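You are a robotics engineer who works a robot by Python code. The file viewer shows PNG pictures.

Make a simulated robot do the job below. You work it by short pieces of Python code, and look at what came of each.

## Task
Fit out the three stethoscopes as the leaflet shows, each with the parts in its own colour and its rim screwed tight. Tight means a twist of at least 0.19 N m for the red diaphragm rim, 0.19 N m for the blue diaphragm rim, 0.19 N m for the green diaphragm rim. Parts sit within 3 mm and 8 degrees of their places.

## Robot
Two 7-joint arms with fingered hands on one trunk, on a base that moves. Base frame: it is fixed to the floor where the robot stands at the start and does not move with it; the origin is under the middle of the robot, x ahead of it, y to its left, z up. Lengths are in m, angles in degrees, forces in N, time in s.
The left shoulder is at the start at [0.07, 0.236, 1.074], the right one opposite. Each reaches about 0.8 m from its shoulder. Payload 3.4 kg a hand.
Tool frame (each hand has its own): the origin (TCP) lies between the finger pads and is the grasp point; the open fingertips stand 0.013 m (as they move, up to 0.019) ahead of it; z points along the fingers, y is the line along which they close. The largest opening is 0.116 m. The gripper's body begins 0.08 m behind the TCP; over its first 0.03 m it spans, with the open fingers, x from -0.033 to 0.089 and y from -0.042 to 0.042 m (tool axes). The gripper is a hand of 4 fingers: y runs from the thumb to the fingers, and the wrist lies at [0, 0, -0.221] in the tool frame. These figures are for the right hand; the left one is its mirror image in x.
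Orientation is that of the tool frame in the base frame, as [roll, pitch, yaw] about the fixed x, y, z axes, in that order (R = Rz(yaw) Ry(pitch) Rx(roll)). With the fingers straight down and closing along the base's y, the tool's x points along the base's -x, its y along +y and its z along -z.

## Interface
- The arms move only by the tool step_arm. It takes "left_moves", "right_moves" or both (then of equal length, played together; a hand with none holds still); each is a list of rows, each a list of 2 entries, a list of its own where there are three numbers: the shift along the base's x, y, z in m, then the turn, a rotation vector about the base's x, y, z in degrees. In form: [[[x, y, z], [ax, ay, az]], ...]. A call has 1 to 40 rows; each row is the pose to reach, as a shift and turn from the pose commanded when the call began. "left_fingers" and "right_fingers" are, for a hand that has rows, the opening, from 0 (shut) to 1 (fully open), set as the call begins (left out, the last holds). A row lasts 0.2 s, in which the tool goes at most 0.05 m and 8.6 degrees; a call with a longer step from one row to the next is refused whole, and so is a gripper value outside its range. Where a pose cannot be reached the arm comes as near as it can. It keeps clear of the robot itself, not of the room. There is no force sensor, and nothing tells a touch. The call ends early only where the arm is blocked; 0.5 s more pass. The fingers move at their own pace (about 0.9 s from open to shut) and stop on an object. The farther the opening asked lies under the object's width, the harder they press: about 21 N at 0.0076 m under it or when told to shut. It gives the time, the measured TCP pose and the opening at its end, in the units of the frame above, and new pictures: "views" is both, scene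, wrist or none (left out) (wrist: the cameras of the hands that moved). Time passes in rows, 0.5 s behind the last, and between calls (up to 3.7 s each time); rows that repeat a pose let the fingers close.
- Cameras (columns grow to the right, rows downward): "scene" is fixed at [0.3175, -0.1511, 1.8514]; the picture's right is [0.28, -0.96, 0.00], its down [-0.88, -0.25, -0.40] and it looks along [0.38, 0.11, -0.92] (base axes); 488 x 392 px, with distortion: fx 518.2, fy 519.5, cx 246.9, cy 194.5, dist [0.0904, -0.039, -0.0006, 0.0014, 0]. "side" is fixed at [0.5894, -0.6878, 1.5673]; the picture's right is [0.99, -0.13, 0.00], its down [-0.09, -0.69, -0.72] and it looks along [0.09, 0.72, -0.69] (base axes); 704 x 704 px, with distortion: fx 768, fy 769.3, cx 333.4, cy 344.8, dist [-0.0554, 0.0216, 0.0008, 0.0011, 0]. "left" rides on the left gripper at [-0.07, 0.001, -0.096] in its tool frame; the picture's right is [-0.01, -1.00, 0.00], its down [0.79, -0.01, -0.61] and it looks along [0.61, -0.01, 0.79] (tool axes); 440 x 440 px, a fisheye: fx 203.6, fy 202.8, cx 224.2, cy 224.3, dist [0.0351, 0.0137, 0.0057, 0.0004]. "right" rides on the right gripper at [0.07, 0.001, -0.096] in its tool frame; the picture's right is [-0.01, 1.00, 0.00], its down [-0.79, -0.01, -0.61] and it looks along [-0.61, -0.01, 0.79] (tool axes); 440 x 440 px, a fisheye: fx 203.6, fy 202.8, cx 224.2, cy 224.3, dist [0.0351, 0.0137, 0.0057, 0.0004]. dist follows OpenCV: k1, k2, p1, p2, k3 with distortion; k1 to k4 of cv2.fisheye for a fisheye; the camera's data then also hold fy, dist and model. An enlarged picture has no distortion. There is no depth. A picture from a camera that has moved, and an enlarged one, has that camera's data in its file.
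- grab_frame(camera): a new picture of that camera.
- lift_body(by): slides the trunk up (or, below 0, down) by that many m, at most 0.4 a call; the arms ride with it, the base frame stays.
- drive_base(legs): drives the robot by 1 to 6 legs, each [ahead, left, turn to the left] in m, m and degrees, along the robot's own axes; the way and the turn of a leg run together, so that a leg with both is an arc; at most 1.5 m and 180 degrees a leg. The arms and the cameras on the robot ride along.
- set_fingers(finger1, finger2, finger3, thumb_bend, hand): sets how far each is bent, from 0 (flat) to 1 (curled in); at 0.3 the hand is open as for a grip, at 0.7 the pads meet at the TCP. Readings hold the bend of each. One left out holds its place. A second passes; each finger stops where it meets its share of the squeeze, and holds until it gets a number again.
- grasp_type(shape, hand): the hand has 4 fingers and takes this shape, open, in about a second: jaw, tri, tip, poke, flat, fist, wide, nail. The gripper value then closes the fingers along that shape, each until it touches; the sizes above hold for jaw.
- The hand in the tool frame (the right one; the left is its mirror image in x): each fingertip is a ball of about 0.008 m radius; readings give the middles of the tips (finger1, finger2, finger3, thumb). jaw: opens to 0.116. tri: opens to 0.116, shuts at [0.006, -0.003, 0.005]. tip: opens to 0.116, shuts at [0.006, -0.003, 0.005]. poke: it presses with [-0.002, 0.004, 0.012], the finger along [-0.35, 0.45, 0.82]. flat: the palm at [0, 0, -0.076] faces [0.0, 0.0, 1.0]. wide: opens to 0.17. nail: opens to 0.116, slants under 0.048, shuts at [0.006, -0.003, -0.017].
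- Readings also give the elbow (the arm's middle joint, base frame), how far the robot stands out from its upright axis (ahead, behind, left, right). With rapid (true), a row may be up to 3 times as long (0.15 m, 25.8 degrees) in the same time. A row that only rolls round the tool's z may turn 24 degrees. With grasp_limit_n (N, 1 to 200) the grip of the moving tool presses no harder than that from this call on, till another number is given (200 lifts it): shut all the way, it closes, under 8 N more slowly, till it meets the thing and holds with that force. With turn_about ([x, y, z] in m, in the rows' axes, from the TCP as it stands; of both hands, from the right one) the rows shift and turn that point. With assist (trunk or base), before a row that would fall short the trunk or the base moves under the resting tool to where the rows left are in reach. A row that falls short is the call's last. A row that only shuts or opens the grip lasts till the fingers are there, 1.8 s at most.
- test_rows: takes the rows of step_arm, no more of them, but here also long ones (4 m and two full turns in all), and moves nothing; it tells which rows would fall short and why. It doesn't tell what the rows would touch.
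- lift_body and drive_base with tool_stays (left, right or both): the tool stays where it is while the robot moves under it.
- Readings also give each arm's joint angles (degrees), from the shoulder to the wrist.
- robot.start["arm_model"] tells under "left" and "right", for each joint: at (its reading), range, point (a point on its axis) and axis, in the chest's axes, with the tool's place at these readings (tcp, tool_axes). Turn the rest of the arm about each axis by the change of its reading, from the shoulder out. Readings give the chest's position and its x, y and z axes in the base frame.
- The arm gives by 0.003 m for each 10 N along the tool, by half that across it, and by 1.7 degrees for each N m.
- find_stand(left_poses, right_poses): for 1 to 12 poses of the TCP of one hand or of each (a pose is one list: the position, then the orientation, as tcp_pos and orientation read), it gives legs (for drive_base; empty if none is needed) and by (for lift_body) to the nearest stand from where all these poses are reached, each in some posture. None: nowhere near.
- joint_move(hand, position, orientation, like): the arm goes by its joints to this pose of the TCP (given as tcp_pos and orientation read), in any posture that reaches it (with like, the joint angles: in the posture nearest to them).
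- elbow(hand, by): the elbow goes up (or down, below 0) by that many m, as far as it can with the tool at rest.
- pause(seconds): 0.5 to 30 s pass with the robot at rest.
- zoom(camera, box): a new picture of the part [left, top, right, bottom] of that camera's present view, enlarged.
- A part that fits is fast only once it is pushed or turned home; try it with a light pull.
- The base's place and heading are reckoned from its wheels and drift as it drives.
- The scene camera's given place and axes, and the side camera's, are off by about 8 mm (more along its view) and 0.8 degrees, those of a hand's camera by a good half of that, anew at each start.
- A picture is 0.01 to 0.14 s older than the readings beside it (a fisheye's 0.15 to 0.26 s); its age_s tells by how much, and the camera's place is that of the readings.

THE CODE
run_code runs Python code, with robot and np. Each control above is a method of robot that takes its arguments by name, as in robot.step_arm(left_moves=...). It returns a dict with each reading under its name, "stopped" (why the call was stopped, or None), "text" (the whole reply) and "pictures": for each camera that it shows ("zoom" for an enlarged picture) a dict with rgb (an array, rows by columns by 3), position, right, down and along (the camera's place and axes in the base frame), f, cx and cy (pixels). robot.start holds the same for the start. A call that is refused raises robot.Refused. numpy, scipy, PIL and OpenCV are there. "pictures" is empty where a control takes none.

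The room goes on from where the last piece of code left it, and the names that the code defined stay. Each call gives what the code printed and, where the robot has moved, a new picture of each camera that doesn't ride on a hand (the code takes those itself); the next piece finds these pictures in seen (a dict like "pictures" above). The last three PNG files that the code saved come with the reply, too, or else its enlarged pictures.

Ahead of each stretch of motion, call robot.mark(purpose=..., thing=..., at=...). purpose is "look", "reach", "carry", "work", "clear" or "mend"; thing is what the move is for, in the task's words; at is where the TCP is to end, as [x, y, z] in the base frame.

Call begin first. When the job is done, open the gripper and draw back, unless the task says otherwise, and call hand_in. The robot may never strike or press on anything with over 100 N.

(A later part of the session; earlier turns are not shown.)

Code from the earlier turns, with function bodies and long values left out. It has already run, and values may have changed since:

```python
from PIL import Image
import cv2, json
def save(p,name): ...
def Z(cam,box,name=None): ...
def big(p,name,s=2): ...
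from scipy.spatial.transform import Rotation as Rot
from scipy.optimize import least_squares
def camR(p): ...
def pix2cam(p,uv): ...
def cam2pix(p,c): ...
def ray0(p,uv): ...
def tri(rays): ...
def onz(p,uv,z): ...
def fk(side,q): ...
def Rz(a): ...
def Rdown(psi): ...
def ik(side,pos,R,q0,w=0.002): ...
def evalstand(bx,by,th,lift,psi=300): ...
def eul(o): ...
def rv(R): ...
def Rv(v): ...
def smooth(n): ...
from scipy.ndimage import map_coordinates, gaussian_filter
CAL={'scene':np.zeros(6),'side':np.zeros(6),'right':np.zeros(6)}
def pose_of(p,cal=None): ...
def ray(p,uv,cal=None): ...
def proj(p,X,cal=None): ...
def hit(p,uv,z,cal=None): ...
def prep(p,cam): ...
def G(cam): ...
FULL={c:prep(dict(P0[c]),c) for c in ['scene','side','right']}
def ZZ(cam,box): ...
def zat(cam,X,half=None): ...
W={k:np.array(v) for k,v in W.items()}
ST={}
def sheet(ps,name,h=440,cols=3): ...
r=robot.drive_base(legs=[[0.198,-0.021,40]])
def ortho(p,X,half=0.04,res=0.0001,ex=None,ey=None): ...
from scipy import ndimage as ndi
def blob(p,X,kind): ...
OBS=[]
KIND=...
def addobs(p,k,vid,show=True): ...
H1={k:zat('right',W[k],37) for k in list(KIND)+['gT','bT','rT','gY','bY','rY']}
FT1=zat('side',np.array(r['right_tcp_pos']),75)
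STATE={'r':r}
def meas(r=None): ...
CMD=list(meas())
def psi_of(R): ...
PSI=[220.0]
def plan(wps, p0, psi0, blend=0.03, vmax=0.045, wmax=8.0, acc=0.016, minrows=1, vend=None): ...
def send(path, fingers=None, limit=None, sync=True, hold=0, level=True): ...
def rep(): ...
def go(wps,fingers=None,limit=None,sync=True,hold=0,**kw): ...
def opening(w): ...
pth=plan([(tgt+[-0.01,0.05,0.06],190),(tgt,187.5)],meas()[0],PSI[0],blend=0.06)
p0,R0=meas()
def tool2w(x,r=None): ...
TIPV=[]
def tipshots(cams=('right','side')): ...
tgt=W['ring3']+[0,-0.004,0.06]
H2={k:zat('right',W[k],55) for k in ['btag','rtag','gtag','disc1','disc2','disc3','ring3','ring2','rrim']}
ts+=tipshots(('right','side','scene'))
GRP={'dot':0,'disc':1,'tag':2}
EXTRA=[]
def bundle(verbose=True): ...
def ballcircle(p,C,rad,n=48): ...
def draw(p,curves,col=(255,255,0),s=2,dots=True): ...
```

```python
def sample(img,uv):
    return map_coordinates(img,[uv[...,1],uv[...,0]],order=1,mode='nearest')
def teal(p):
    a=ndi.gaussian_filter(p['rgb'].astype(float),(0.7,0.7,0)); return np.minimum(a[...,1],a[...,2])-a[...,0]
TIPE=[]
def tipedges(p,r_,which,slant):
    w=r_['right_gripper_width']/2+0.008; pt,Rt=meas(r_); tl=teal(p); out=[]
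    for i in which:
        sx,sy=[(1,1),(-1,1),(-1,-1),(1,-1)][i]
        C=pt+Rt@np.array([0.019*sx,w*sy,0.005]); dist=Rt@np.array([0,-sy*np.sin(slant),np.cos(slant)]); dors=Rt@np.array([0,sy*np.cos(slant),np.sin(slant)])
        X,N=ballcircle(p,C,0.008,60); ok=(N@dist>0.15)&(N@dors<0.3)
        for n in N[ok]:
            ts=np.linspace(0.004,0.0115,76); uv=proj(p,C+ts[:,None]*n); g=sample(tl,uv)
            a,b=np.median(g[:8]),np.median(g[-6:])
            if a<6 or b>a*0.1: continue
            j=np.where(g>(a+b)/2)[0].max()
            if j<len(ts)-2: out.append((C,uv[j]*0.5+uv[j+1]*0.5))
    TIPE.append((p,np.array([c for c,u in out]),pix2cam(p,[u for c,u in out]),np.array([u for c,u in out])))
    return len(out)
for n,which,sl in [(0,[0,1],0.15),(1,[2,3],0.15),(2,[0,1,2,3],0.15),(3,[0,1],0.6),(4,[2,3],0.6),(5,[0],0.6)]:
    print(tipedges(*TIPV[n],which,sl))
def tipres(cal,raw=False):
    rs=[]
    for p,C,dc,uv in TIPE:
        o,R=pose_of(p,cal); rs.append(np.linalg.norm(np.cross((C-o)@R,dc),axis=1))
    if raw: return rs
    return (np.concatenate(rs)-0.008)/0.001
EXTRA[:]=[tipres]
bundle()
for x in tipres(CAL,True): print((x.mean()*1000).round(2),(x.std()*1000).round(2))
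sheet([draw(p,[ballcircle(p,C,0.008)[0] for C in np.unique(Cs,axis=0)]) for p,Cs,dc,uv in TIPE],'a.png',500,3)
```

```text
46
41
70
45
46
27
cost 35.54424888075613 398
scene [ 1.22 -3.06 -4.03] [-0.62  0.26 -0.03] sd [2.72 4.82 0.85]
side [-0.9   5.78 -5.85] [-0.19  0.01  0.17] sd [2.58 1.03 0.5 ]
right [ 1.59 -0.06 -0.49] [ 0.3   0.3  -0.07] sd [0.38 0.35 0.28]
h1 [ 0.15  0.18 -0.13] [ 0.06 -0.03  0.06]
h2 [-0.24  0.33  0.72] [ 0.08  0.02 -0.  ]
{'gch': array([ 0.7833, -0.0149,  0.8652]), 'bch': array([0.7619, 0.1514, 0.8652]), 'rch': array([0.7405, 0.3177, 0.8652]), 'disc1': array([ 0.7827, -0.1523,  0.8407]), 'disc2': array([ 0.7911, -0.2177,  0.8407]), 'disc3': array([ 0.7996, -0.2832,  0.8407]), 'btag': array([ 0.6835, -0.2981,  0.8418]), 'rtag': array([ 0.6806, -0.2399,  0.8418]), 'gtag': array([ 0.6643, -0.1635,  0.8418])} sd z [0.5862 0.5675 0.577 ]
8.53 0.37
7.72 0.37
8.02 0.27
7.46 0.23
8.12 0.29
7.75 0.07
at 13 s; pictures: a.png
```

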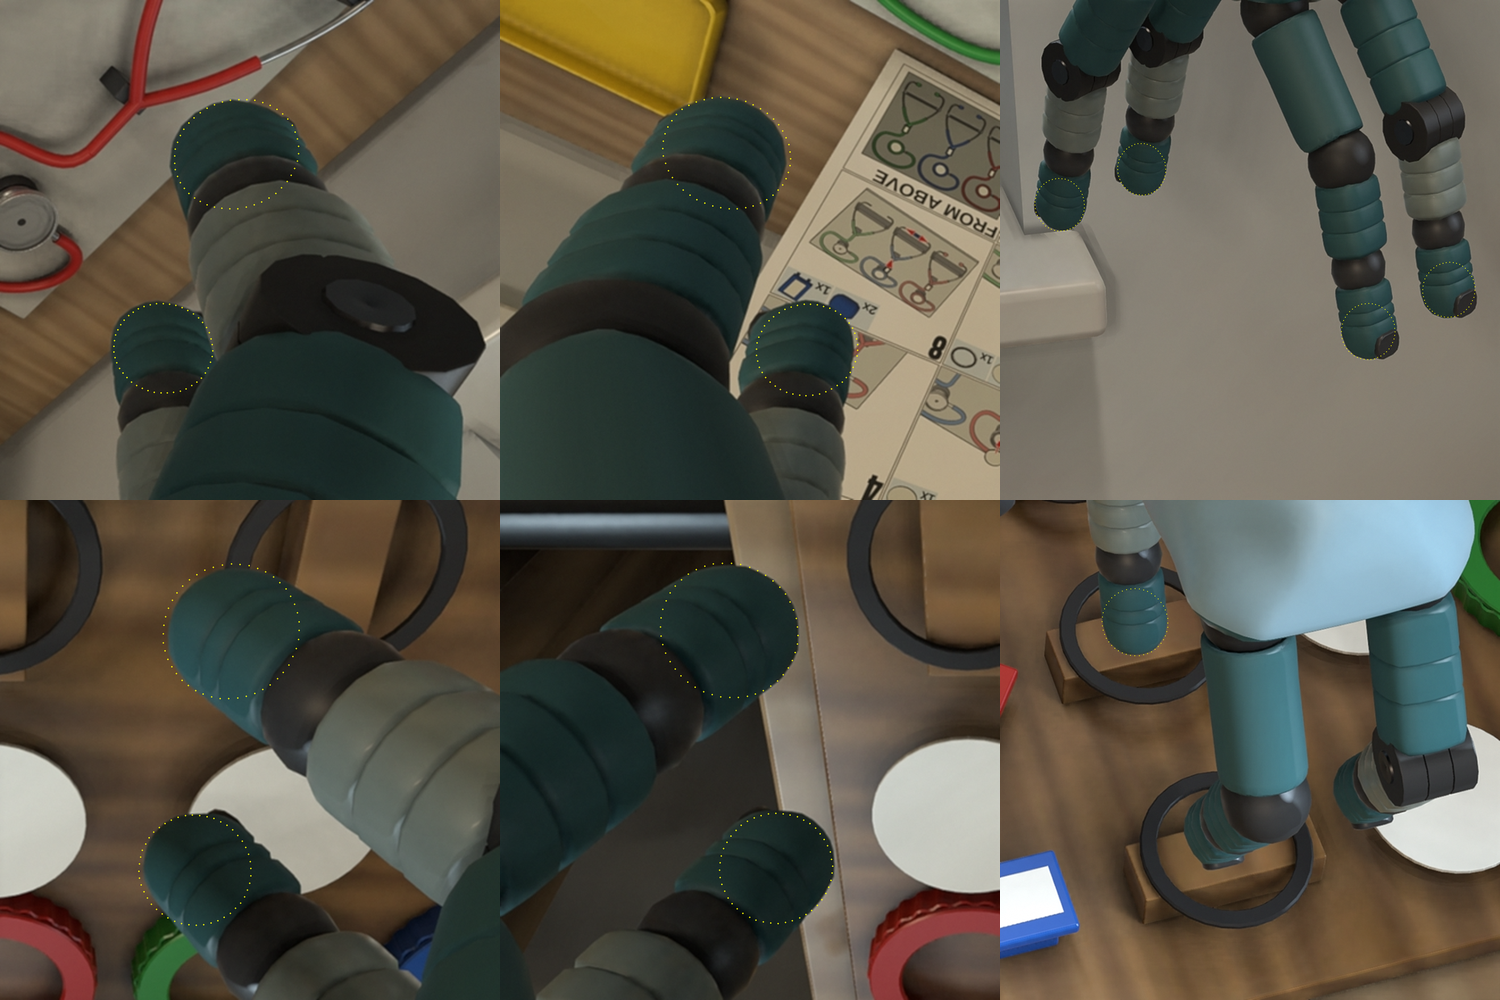

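```python
def edges_rad(p,C,r,win=0.002,n=120,feat=None,pol=0,arc=None,minstep=6):
    img=p['rgb'].astype(float)
    ch=[feat(img)] if feat else [img[...,i] for i in range(3)]
    th=np.linspace(0,2*np.pi,n,endpoint=False)
    if arc is not None: th=th[arc(np.degrees(th))]
    dr=0.00005; rs=np.arange(r-win,r+win,dr)
    Pts=np.array(C)+rs[None,:,None]*np.stack([np.cos(th),np.sin(th),0*th],1)[:,None,:]
    uv=proj(p,Pts.reshape(-1,3)).reshape(len(th),len(rs),2)
    pxs=np.median(np.linalg.norm(np.diff(uv,axis=1),axis=2)); sg=max(0.7/pxs,1)
    gs=[ndi.gaussian_filter1d(sample(c,uv),sg,axis=1,order=1,mode='nearest') for c in ch]
    g=np.sqrt(sum(x*x for x in gs)) if pol==0 else pol*sum(gs)
    j=g.argmax(1); ok=(j>1)&(j<len(rs)-2)&(g.max(1)/pxs>minstep/3)
    H,Wd=img.shape[:2]; e=uv[np.arange(len(th)),j]; ok&=(e[:,0]>1)&(e[:,0]<Wd-2)&(e[:,1]>1)&(e[:,1]<H-2)
    return e[ok]
def radial(p,uv,C,z): return np.linalg.norm(hit(p,uv,z)[:,:2]-C[:2],axis=1)
def sil(p,uv,C,zt,zb,outer=True):
    a,b=radial(p,uv,C,zt),radial(p,uv,C,zb); return np.minimum(a,b) if outer else np.maximum(a,b)
dark=lambda im: im[...,0]-0.6*im[...,2]
def fitring(ps,C,ro,ri,th,feat=None,pol=(0,0),it=2,fix=None):
    x=np.r_[C,th,ro,ri or 0]
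    for i in range(it):
        win=0.003 if i==0 else 0.0012; Cm=x[:3]-[0,0,x[3]/2]
        E=[(p,edges_rad(p,Cm,x[4],win+x[3]*0.5,feat=feat,pol=pol[0]),edges_rad(p,Cm,x[5],min(win,0.002),feat=feat,pol=pol[1]) if ri else None) for p in ps]
        x0=x.copy()
        def f(x):
            rs=[]
            for p,eo,ei in E:
                rs.append(sil(p,eo,x,x[2],x[2]-x[3])-x[4])
                if ri: rs.append(sil(p,ei,x,x[2],x[2]-x[3],False)-x[5])
            pr=(x-x0)*0.01
            if fix: 
                for j,v in fix.items(): pr[j]=(x[j]-v)*30
            return np.r_[np.concatenate(rs),pr]*1000
        s=least_squares(f,x,loss='cauchy',f_scale=0.15,x_scale=0.001);x=s.x
    return x,np.median(np.abs(s.fun))
off=np.array([-0.004,-0.0085,-0.004])
for k in ['ring1','ring2','ring3','rrim','grim','brim','tipsA','tipsB','gY','bY','rY','gT','bT','rT']: W[k]=W[k]+off
for k,ps in [('ring3',[ST['ring3','side'],ST['ring3','scene'],H2['ring3']]),('ring2',[ST['ring2','side'],ST['ring2','scene']]),('ring1',[ST['ring1','side'],ST['ring1','scene']])]:
    x,e=fitring(ps,W[k],0.0215,0.0175,0.0015,dark,(1,-1),3);print(k,(x*1000).round(2),e);W[k]=x[:3]
for k,ps in [('disc3',[ST['disc3','side'],ST['disc3','scene'],H2['disc3']]),('disc1',[ST['disc1','side'],ST['disc1','scene']])]:
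    x,e=fitring(ps,W[k],0.0215,None,0.001,None,(-1,1),2);print(k,(x*1000).round(2),e)
p=ST['gch','side'];u,v=proj(p,W['gch'])[0].astype(int)
Image.fromarray(p['rgb'][v-110:v+190,u-150:u+150]).resize((1200,1200),Image.LANCZOS).save('a.png');print(u-150,v-110)
p=H2['ring3'];big(p,'b.png',2.5)
```

```text
ring3 [ 739.97 -290.72  841.35    0.92   21.72   17.31] 0.07164980409504751
ring2 [ 731.53 -225.32  841.39    0.97   21.71   17.31] 0.0443621782427496
ring1 [ 723.18 -159.89  841.22    0.97   21.72   17.32] 0.04405474939591508
disc3 [ 799.48 -283.15  840.9    -0.02   21.78    0.  ] 0.05462815235533769
disc1 [ 782.67 -152.27  840.66   -0.     21.79    0.  ] 0.044418812279652456
197 247
at 13 s; pictures: a.png, b.png
```

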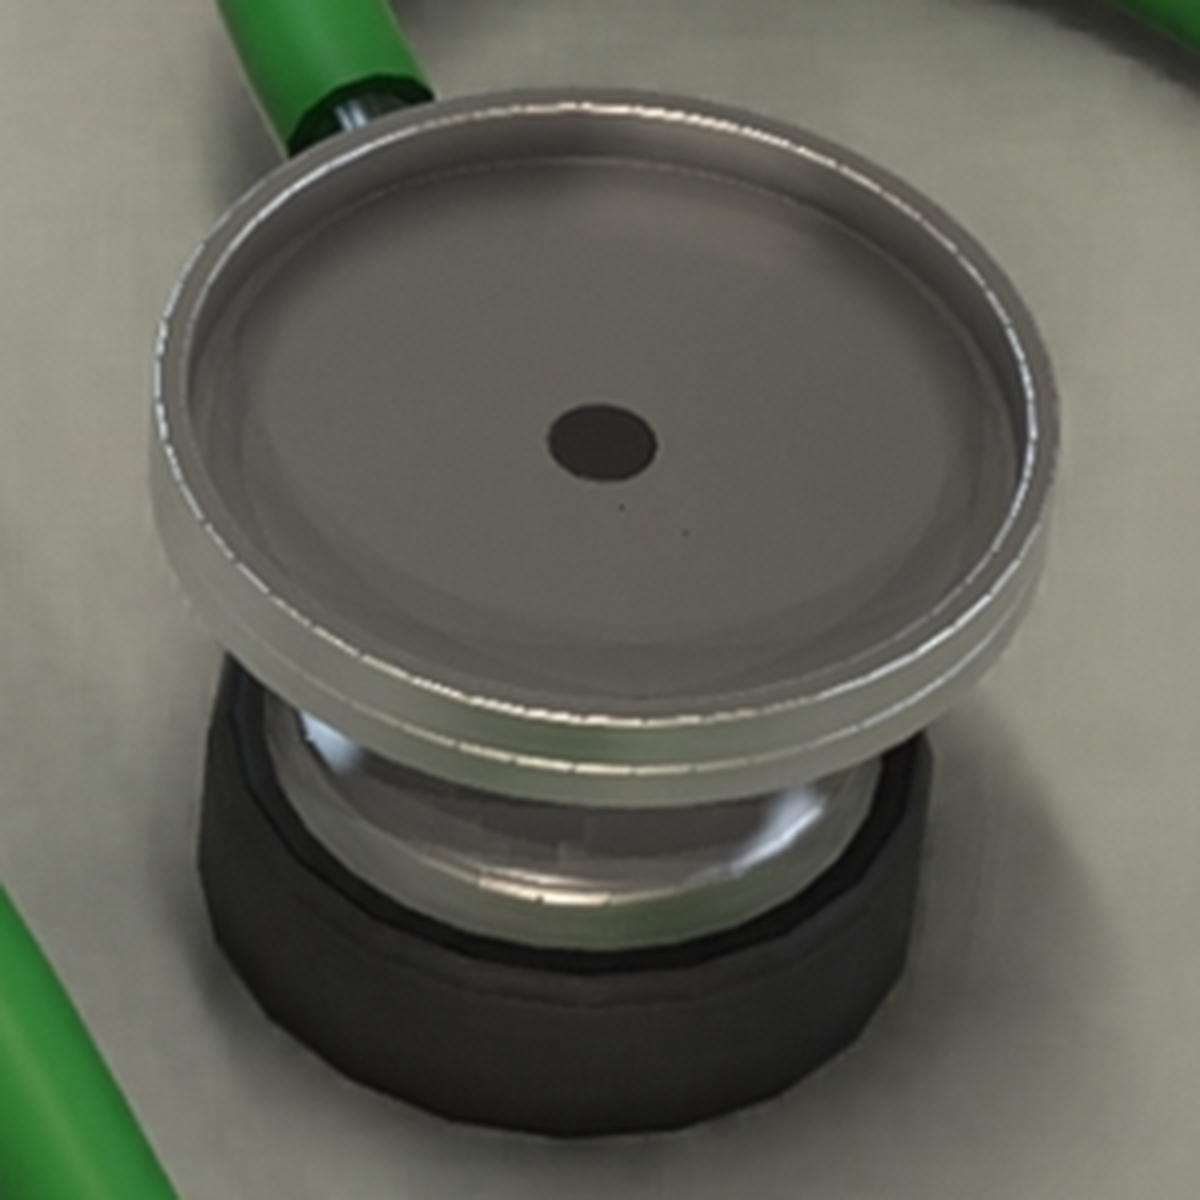

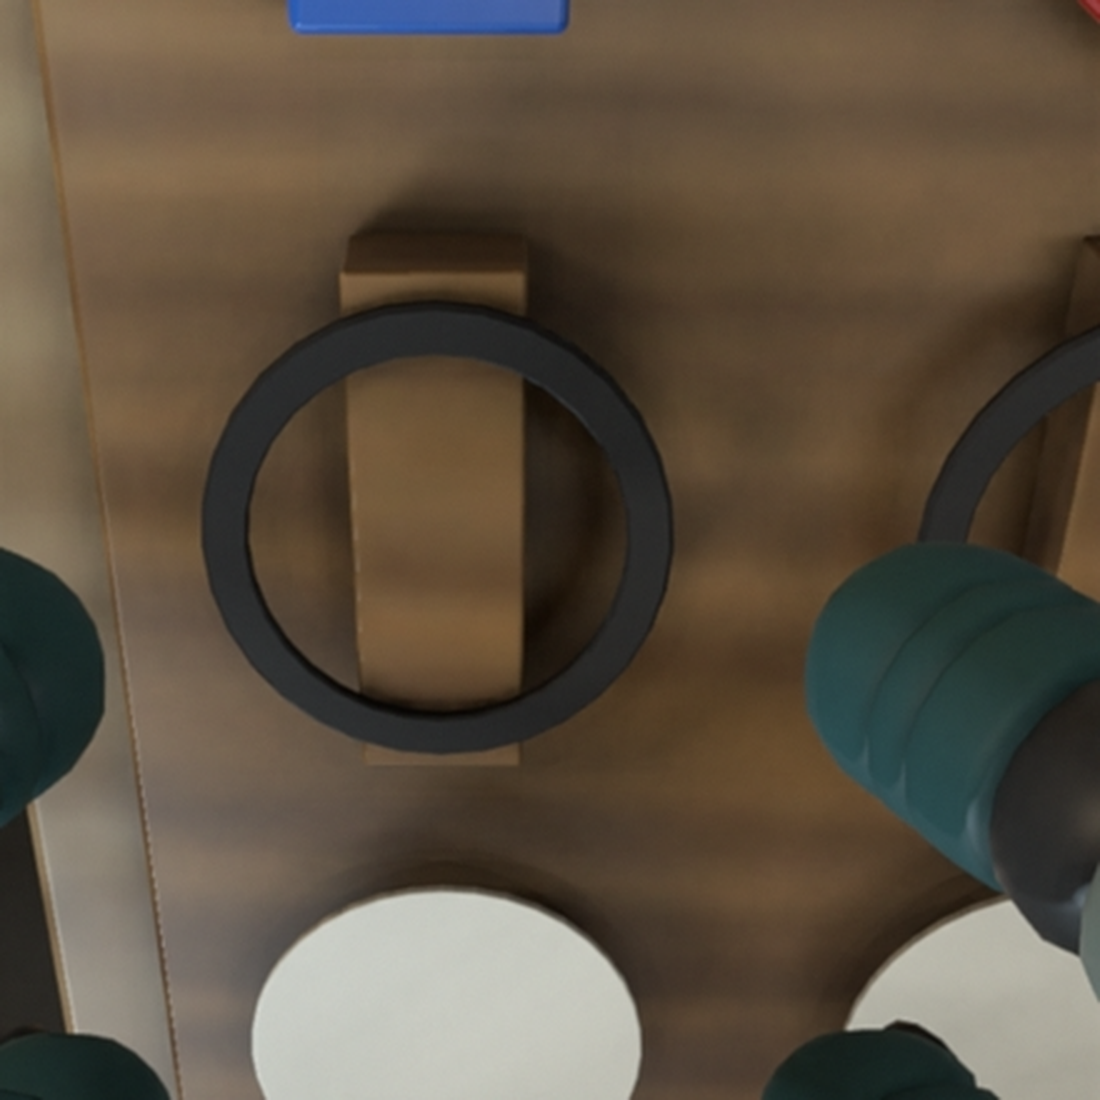

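```python
RO,RI,TH=0.02172,0.01731,0.00095
def w2tool(X,r=None):
    p,R=meas(r); return (np.array(X)-p)@R
def wz(half=62,X=None):
    return zat('right',tool2w([0,0,0.006])[0] if X is None else X,half)
def circ(C,r,n=72):
    t=np.linspace(0,2*np.pi,n,endpoint=False); return np.array(C)+r*np.c_[np.cos(t),np.sin(t),0*t]
robot.mark(purpose='reach',thing='seal ring for the red stethoscope',at=[0.7398,-0.2904,0.8478])
go([([0.7398,-0.2904,0.875],187.5),([0.7398,-0.2904,0.8478],187.5)],vend=0.006)
p=wz()
x,e=fitring([p],W['ring3'],RO,RI,TH,dark,(1,-1),3,fix={3:TH,4:RO,5:RI});print(x*1000,e,'tool',w2tool(x[:3])*1000)
Image.fromarray(draw(p,[circ(x[:3],RO),circ(x[:3],RI)])).save('a.png')
save(zat('side',W['ring3']),'b.png')
```

```text
t 14.7 tcp [ 0.7395 -0.291   0.8498] err mm [-0.3 -0.6  2. ] rot [ 0.22 -0.17 -0.3 ] w 0.0423 q [ 36. 115. -86.  98. -69.  43.  98.] elb [ 0.52 -0.33  1.29]
[ 740.9231 -289.3432  840.4235    0.9506   21.6406   17.3103] 0.044649787974178 tool [-1.5868  1.4326  9.3872]
at 15 s; pictures: scene, side, a.png, b.png
```

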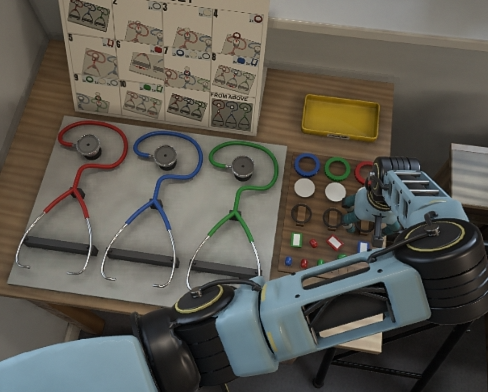

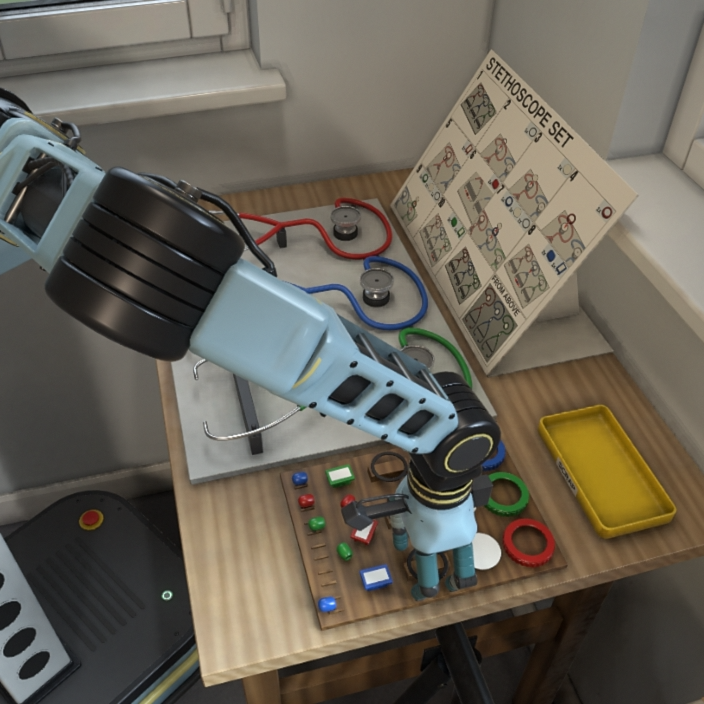

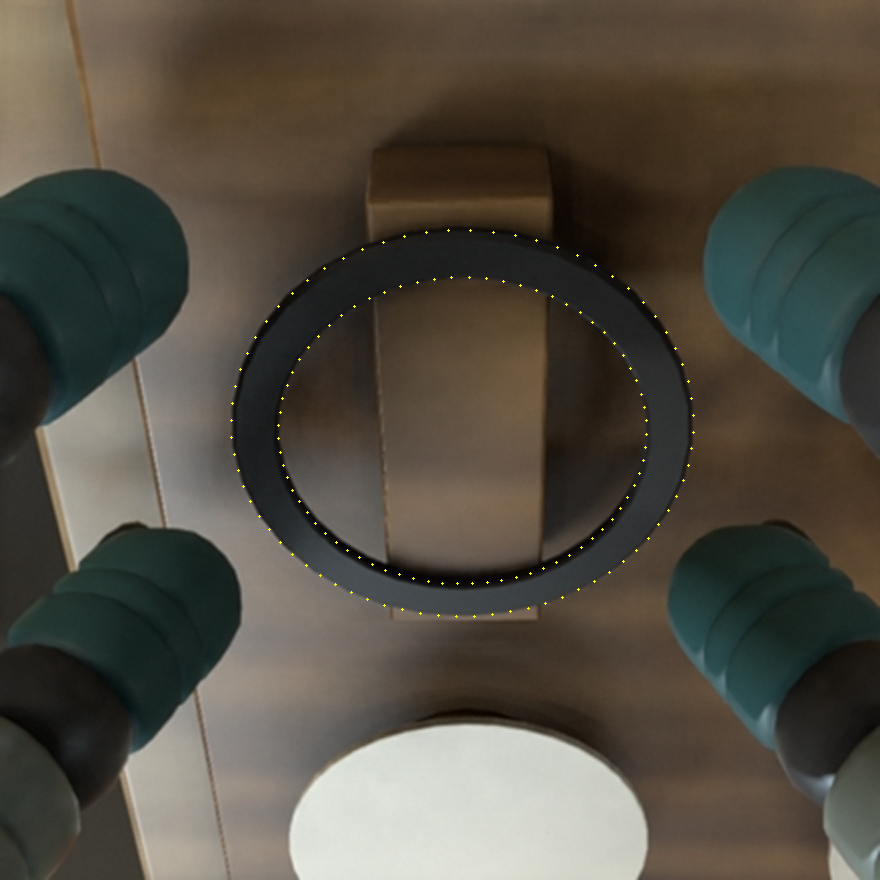

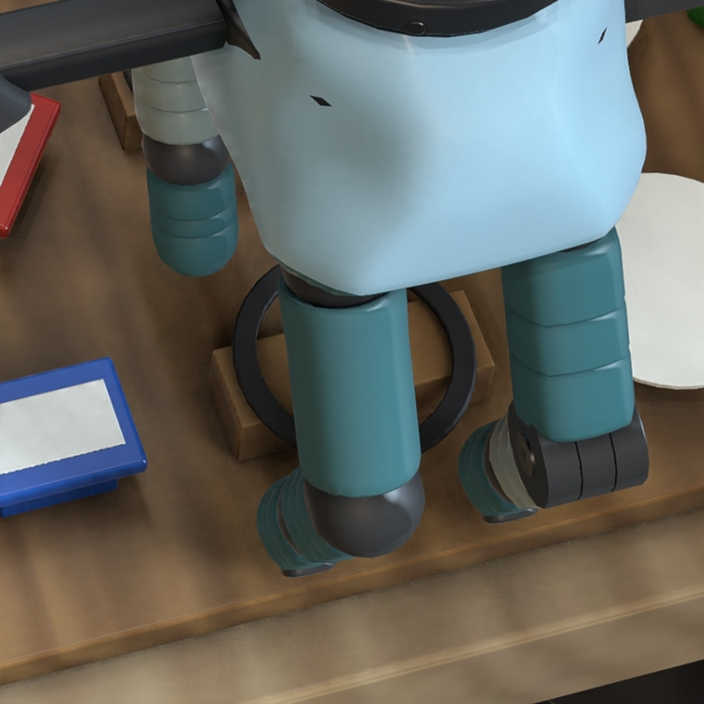

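```python
g=robot.grab_frame(camera='right');print(g.keys())
def mount(p,pos,R): return (p['o0']-pos)@R*1000, Rot.from_matrix(R.T@p['R0']).as_rotvec(degrees=True)
print(mount(FULL['right'],np.array(robot.start['right_tcp_pos']),eul(robot.start['right_orientation'])))
print(mount(H1['gch'],*meas(TIPV[0][1])));print(mount(H2['btag'],*meas(TIPV[3][1])))
print(mount(p,*meas()));print(mount(prep(g['pictures']['right'],'right'),*meas()))
print(STATE['r']['text'])
```

```text
dict_keys(['stopped', 'text', 'taken', 'pictures'])
(array([ 69.0691,  -0.3117, -96.2803]), array([-29.2456, -29.3935,  87.0384]))
(array([ 69.6117,  -0.1981, -96.9373]), array([-29.1637, -29.4951,  87.0399]))
(array([ 69.2123,   0.8251, -96.5478]), array([-29.2236, -29.4454,  87.1136]))
(array([ 69.2233,   0.2533, -96.2419]), array([-29.2957, -29.2248,  86.9686]))
(array([ 69.2233,   0.2533, -96.2419]), array([-29.2957, -29.2248,  86.9686]))
time_s: 14.7
left_tcp_pos: [0.4611, 0.3414, 1.5784]
left_orientation: [-180.0, 69.9, -139.8]
left_gripper_width: 0.1158
left_shape: jaw
left_bend: [0.3, 0.3, 0.3, 0.3]
left_fingertips: [[-0.0185, 0.0663, 0.0047], [0.0189, 0.0659, 0.0049], [0.0194, -0.0657, 0.0055], [-0.0191, -0.0658, 0.005]]
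left_joint angles: [160.0, 17.9, -83.0, 75.4, -91.7, 96.9, -32.4]
left_elbow: [0.1206, 0.3714, 1.4675]
right_tcp_pos: [0.7395, -0.291, 0.8498]
right_orientation: [179.8, 0.2, -172.8]
right_gripper_width: 0.0423
right_shape: jaw
right_bend: [0.55, 0.55, 0.55, 0.55]
right_fingertips: [[0.0196, 0.0292, 0.0045], [-0.0186, 0.029, 0.0049], [-0.019, -0.0291, 0.0048], [0.0196, -0.0297, 0.0049]]
right_joint angles: [36.2, 114.7, -85.8, 98.1, -69.3, 43.0, 97.9]
right_elbow: [0.5171, -0.3254, 1.2854]
right joints allow a turn about the tool's z of: [160.0, -270.0]
trunk travel left (down, up): [-0.719, 0.221]
robot x, y, heading: [0.1866, 0.0448, 39.7]
stands out: [0.422, 0.263, 0.359, 0.68]
chest position: [0.1889, 0.0445, 1.2138]
chest axes: [[0.7667, 0.642, -0.0009], [-0.642, 0.7667, 0.0017], [0.0018, -0.0007, 1.0]]
at 15 s; pictures: none, as the robot has not moved
```

```python
MS=[mount(FULL['right'],np.array(robot.start['right_tcp_pos']),eul(robot.start['right_orientation'])),mount(H1['gch'],*meas(TIPV[0][1])),mount(H2['btag'],*meas(TIPV[3][1])),mount(p,*meas())]
MP=np.mean([m[0] for m in MS]+[[70,1,-96]],0)/1000; MR=Rv(np.mean([m[1] for m in MS],0)); print(MP,MR.T)
def tpose(p):  # tool pose implied by a hand picture
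    R=p['R0']@MR.T; return p['o0']-R@MP,R
def intool(p,X):
    t,R=tpose(p); return (np.array(X)-t)@R
TIPE.clear()
for n,which,sl in [(0,[0,1],0.15),(1,[2,3],0.15),(2,[0,1,2,3],0.15),(3,[0,1],0.6),(4,[2,3],0.6),(5,[0],0.6)]:
    pp_,r_=TIPV[n]; r_=dict(r_)
    t,R=tpose(pp_ if pp_['cam']=='right' else (H1['gch'] if n==2 else H2['btag']))
    if pp_['cam']!='right': t=(t+meas(r_)[0])/2
    r_['right_tcp_pos']=t; r_['right_orientation']=Rot.from_matrix(R).as_euler('xyz',degrees=True)
    tipedges(pp_,r_,which,sl)
pg=p
for k in ['disc3']: addobs(zat('right',W[k],55),k,'h3')
for k in ['btag','rtag']: addobs(zat('right',W[k],45),k,'h3')
bundle()
for x in tipres(CAL,True): print((x.mean()*1000).round(2),(x.std()*1000).round(2))
x,e=fitring([pg],W['ring3'],RO,RI,TH,dark,(1,-1),3,fix={3:TH});print(x*1000,e,'tool',intool(pg,x[:3])*1000)
x,e=fitring([ST['ring3','side'],ST['ring3','scene'],H2['ring3'],pg],W['ring3'],RO,RI,TH,dark,(1,-1),3);print(x*1000,e,'tool',intool(pg,x[:3])*1000)
```

```text
[ 0.0694  0.0003 -0.0964] [[-0.0094  1.     -0.0014]
 [-0.7945 -0.0083 -0.6073]
 [-0.6073 -0.0046  0.7945]]
h3 disc3 [ 0.7995 -0.2818  0.8407] size mm [42.96 43.35] ang 80.6
h3 btag [ 0.6845 -0.2968  0.8418] size mm [12.92 23.79] ang 7.2
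h3 rtag [ 0.6814 -0.2393  0.8418] size mm [12.88 23.84] ang 60.6
cost 47.389667530316444 412
scene [ 0.8   0.35 -4.34] [-0.35  0.27  0.19] sd [2.65 4.71 0.81]
side [-5.61  7.4  -5.32] [-0.06  0.38  0.13] sd [2.47 0.99 0.49]
right [ 2.14 -0.05 -0.83] [0.06 0.02 0.08] sd [0.36 0.32 0.27]
h1 [ 0.11  0.08 -0.04] [-0.   -0.03  0.  ]
h2 [-0.41 -0.17  1.4 ] [ 0.01  0.03 -0.04]
h3 [ 0.65  0.79 -0.18] [-0.01 -0.02  0.06]
{'gch': array([ 0.7851, -0.0144,  0.8654]), 'bch': array([0.7644, 0.1523, 0.8654]), 'rch': array([0.7437, 0.319 , 0.8654]), 'disc1': array([ 0.784 , -0.1518,  0.8406]), 'disc2': array([ 0.7921, -0.2173,  0.8406]), 'disc3': array([ 0.8003, -0.2829,  0.8406]), 'btag': array([ 0.6842, -0.2973,  0.8412]), 'rtag': array([ 0.6815, -0.2391,  0.8412]), 'gtag': array([ 0.6655, -0.1626,  0.8412])} sd z [0.5084 0.4374 0.4674]
8.32 0.77
8.26 0.52
8.07 0.3
7.75 0.32
7.77 0.18
7.76 0.21
[ 691.7499 -295.1546  914.1787    0.9488    6.5491    5.4655] 0.051314732128290505 tool [ 47.8338   2.0414 -64.7162]
[ 740.6506 -290.2534  841.2853    1.1514   21.7403   17.3925] 0.0998821117565666 tool [-1.11    0.2749  8.2915]
at 15 s; pictures: 161_zoom.png, 163_zoom.png, 165_zoom.png
```

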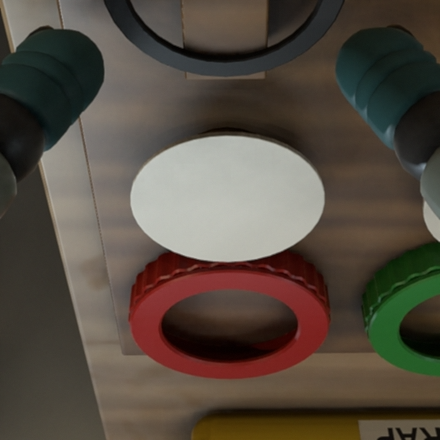

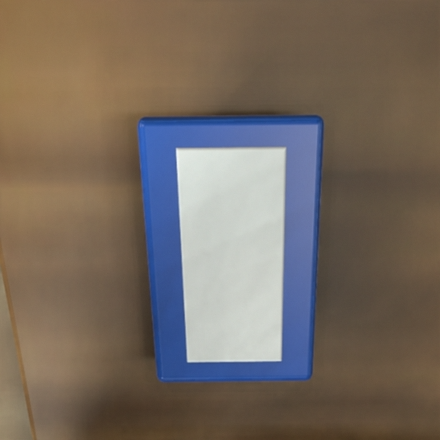

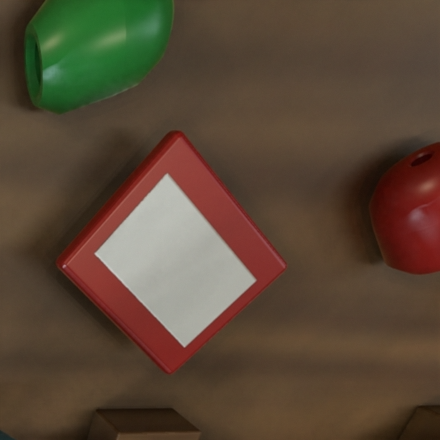

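```python
def fitring(ps,C,ro,ri,th,feat=None,pol=(0,0),it=2,fix=None,mid=None,win0=0.003):
    x=np.r_[C,th,ro,ri or 0]
    for i in range(it):
        win=win0 if i==0 else 0.0012; Cm=x[:3]-[0,0,x[3]/2]
        E=[(p,edges_rad(p,Cm,x[4],win+x[3]*0.5,feat=feat,pol=pol[0]),edges_rad(p,Cm,x[5],min(win,0.002),feat=feat,pol=pol[1]) if ri else None) for p in ps]
        x0=x.copy()
        def f(x):
            rs=[]
            for p,eo,ei in E:
                rs.append(sil(p,eo,x,x[2],x[2]-x[3])-x[4])
                if ri: rs.append(sil(p,ei,x,x[2],x[2]-x[3],False)-x[5])
            r_=np.concatenate(rs)*1000; r_=np.sign(r_)*0.15*np.sqrt(np.log1p((r_/0.15)**2))
            pr=(x-x0)*10
            for j,v in (fix or {}).items(): pr[j]=(x[j]-v)*1e5
            return np.r_[r_,pr,((x[4]+x[5])/2-mid)*1e5 if mid else 0]
        s=least_squares(f,x,x_scale=0.001);x=s.x
    return x,np.median(np.abs(s.fun))
def gasket(p,C,win0=0.003):
    x,e=fitring([p],C,RO,RI,0.0011,dark,(1,-1),3,fix={3:0.0011},mid=0.01953,win0=win0); return x,e
x,e=gasket(pg,W['ring3']);print(x*1000,e,intool(pg,x[:3])*1000)
def nudge(d,n=2,dpsi=0,fingers=None,limit=None,hold=0):
    p0=CMD[0].copy();ps=PSI[0]
    return send([(p0+np.array(d)*(i+1)/n,ps+dpsi*(i+1)/n) for i in range(n)],fingers,limit,False,hold)
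def grip(w,limit=None,rows=1):
    kw={} if limit is None else {'grasp_limit_n':limit}
    r=robot.step_arm(right_moves=[[[0,0,0],[0,0,0]]]*rows,right_fingers=opening(w),**kw);STATE['r']=r;rep();print(np.array(r['right_fingertips'])*1000,r['stopped'])
nudge([0.001,0.0004,-0.0022])
p=wz();x,e=gasket(p,W['ring3']);t=intool(p,x[:3]);print(x*1000,e,t*1000)
if 0.0055<t[2]<0.0078:
    grip(0,5)
    p=wz();x,e=gasket(p,W['ring3']);print(x*1000,e,intool(p,x[:3])*1000)
Image.fromarray(draw(p,[circ(x[:3],RO),circ(x[:3],RI)])).save('a.png')
```

```text
[ 741.3027 -289.3577  840.8934    1.1      21.6668   17.3932] 0.03806575002020921 [-1.87    1.078   8.6897]
t 15.4 tcp [ 0.741  -0.2897  0.8484] err mm [0.2 0.3 2.8] rot [ 0.22 -0.17 -0.3 ] w 0.0423 q [ 36. 114. -86.  98. -69.  43.  98.] elb [ 0.52 -0.32  1.29]
[ 741.4181 -289.1714  840.4683    1.1      21.6667   17.3933] 0.03899355196319855 [-1.5679  0.1768  6.8095]
t 17.0 tcp [ 0.7394 -0.2922  0.8481] err mm [-1.4 -2.2  2.5] rot [ 0.22 -0.17 -0.3 ] w 0.0257 q [ 36. 114. -86.  98. -69.  43.  98.] elb [ 0.52 -0.32  1.29]
[[ 19.5  18.8   3.7]
 [-19.3  19.5   3.4]
 [-18.7 -19.8   4.2]
 [ 18.8 -17.7   4.7]] None
[ 739.4035 -290.1183  841.6306    1.1      21.6669   17.3931] 0.04353654227971322 [-0.3325  0.4422  6.8153]
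at 17 s; pictures: scene, side, a.png
```

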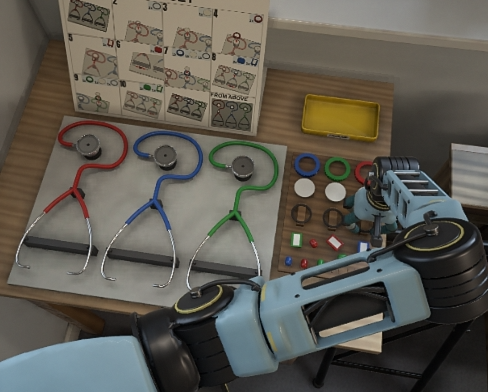

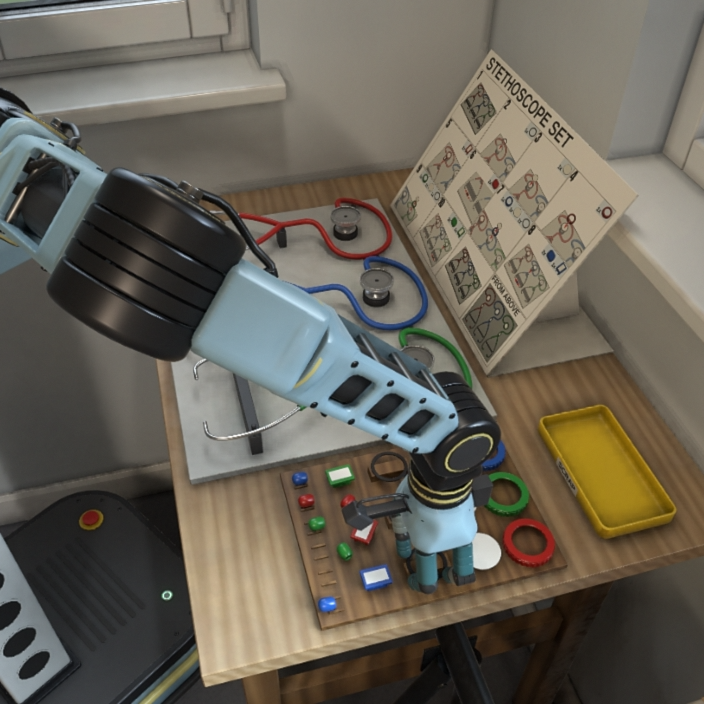

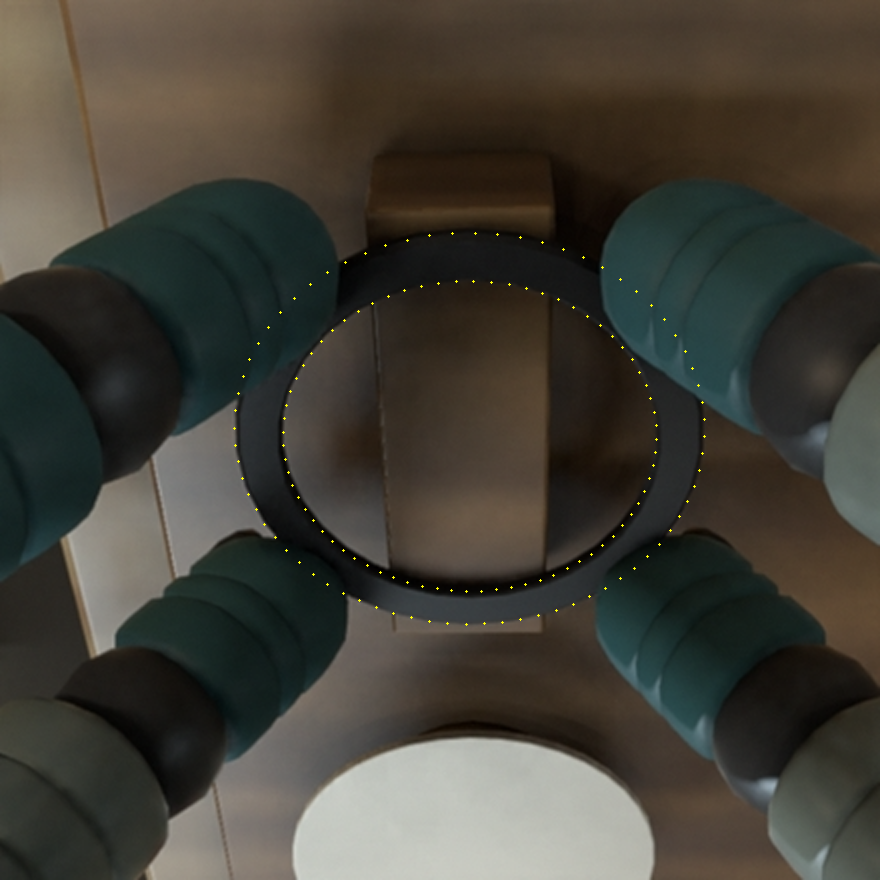

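```python
robot.mark(purpose='carry',thing='seal ring to the red chestpiece',at=[0.7437,0.319,0.880])
def readmean(rs): return np.mean(rs,0)
CMD[0]=np.array([0.7403,-0.2905,0.8479])   # best estimate of where the hand is
nudge([0,0,0.016],n=3)
p=wz();x,e=gasket(p,tool2w([-0.0003,0.0004,0.007])[0]);print(x*1000,e,intool(p,x[:3])*1000)
print(np.array(STATE['r']['right_fingertips'])*1000)
t,R=tpose(p)
Image.fromarray(draw(p,[circ(x[:3],RO),circ(x[:3],RI)]+[ballcircle(p,t+R@np.array(c),0.008)[0] for c in STATE['r']['right_fingertips']])).save('a.png')
save(zat('side',meas()[0]),'b.png')
```

```text
t 18.4 tcp [ 0.7407 -0.2916  0.8636] err mm [ 0.4 -1.1 -0.3] rot [ 0.22 -0.17 -0.3 ] w 0.0198 q [ 36. 116. -84.  99. -69.  45.  98.] elb [ 0.52 -0.32  1.29]
[ 740.8042 -290.7904  851.5282    1.1      21.697    17.363 ] 0.06791654717167109 [ 0.0989 -0.2667 10.5003]
[[ 18.6  14.6   3.1]
 [-19.2  15.2   2.5]
 [-19.2 -16.    1.5]
 [ 19.2 -15.    3.7]]
at 18 s; pictures: scene, side, a.png, b.png
```

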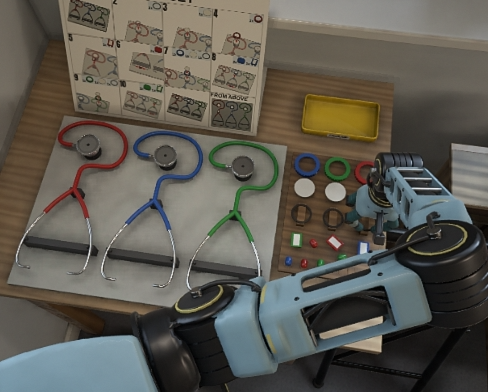

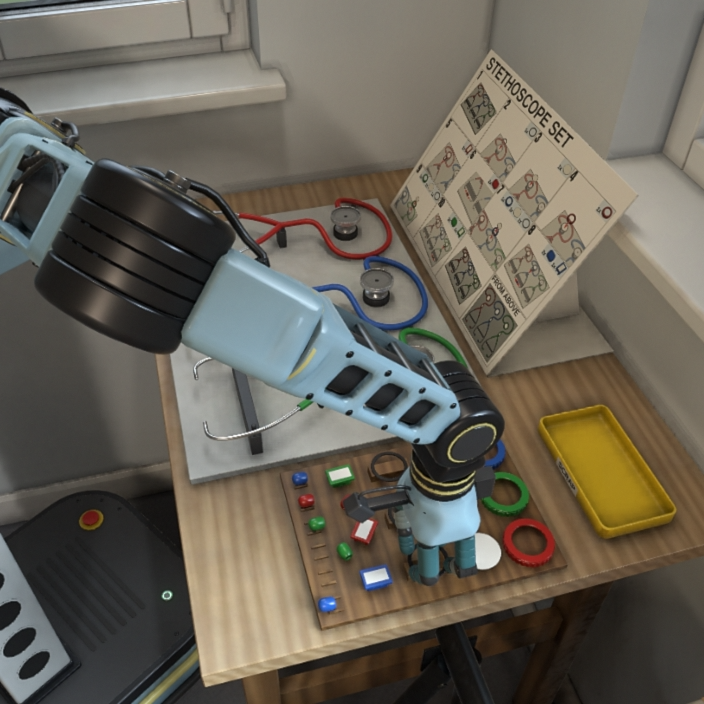

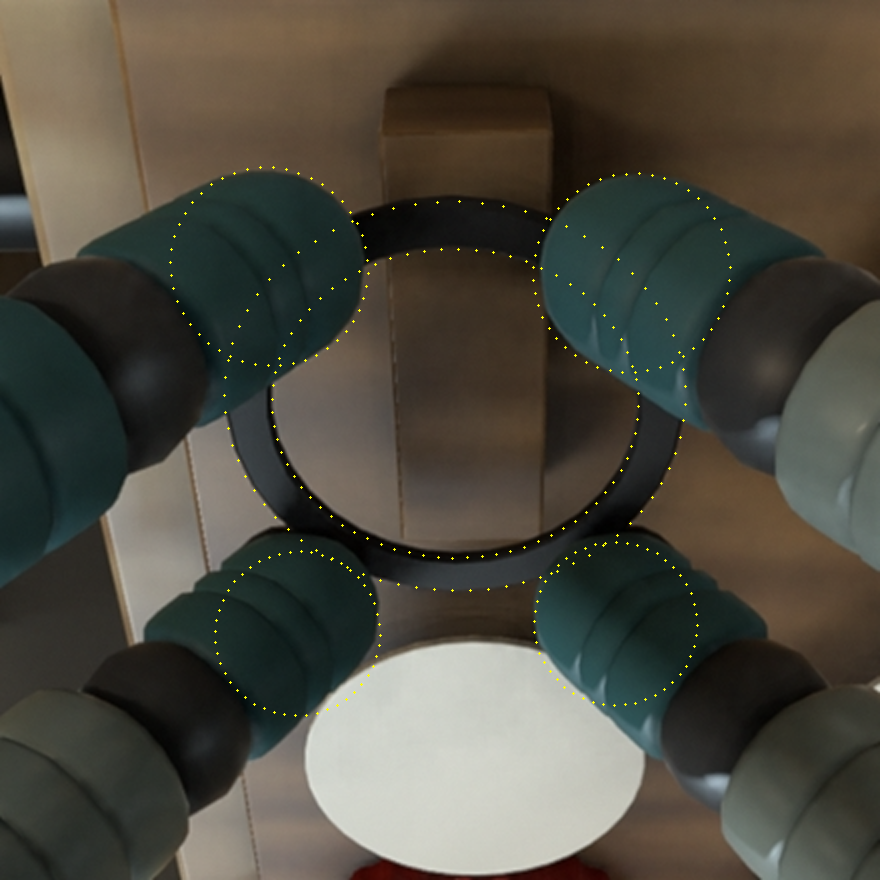

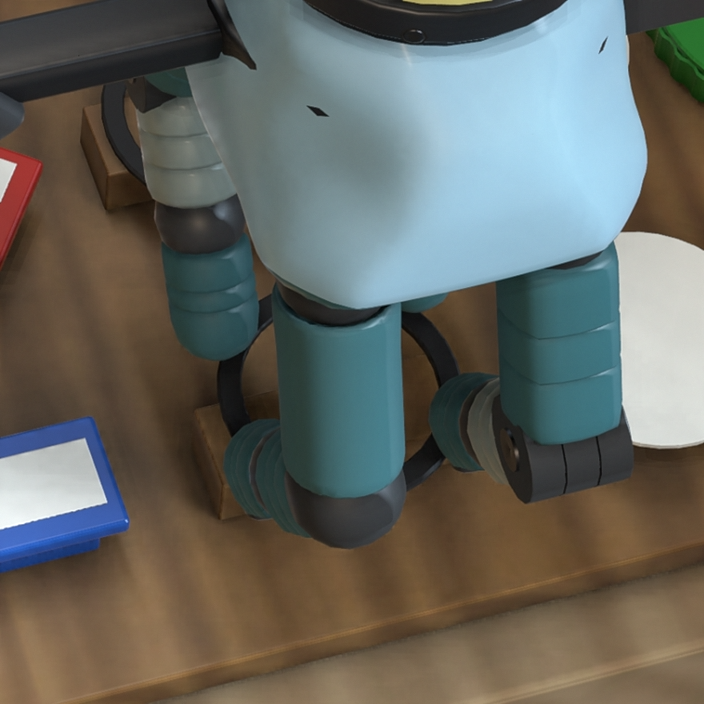

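```python
p=wz();x,e=gasket(p,x[:3]);print(x*1000,e,intool(p,x[:3])*1000)
r=robot.pause(seconds=2);STATE['r']=r;rep();print(np.array(r['right_fingertips'])*1000)
p=wz();x,e=gasket(p,x[:3]);print(x*1000,e,intool(p,x[:3])*1000)
t,R=tpose(p)
sheet([zat('right',t+R@np.array([-0.017,s*0.013,0.009]),20) for s in (-1,1)],'a.png',700)
big(zat('scene',meas()[0],30),'b.png')
```

```text
[ 740.6819 -290.7962  851.5714    1.1      21.6455   17.4145] 0.05515286374187684 [ 0.2209 -0.257  10.457 ]
t 20.4 tcp [ 0.7405 -0.2915  0.8637] err mm [ 0.2 -1.  -0.2] rot [ 0.22 -0.17 -0.3 ] w 0.0194 q [ 36. 116. -84.  99. -69.  45.  98.] elb [ 0.52 -0.32  1.29]
[[ 18.6  14.6   3.1]
 [-19.2  15.2   2.5]
 [-19.  -15.2   3.4]
 [ 19.2 -15.    3.7]]
[ 740.661  -290.5485  851.582     1.1      21.6605   17.3995] 0.06867146051671594 [ 0.1089 -0.1246 10.5372]
at 20 s; pictures: scene, side, a.png, b.png
```

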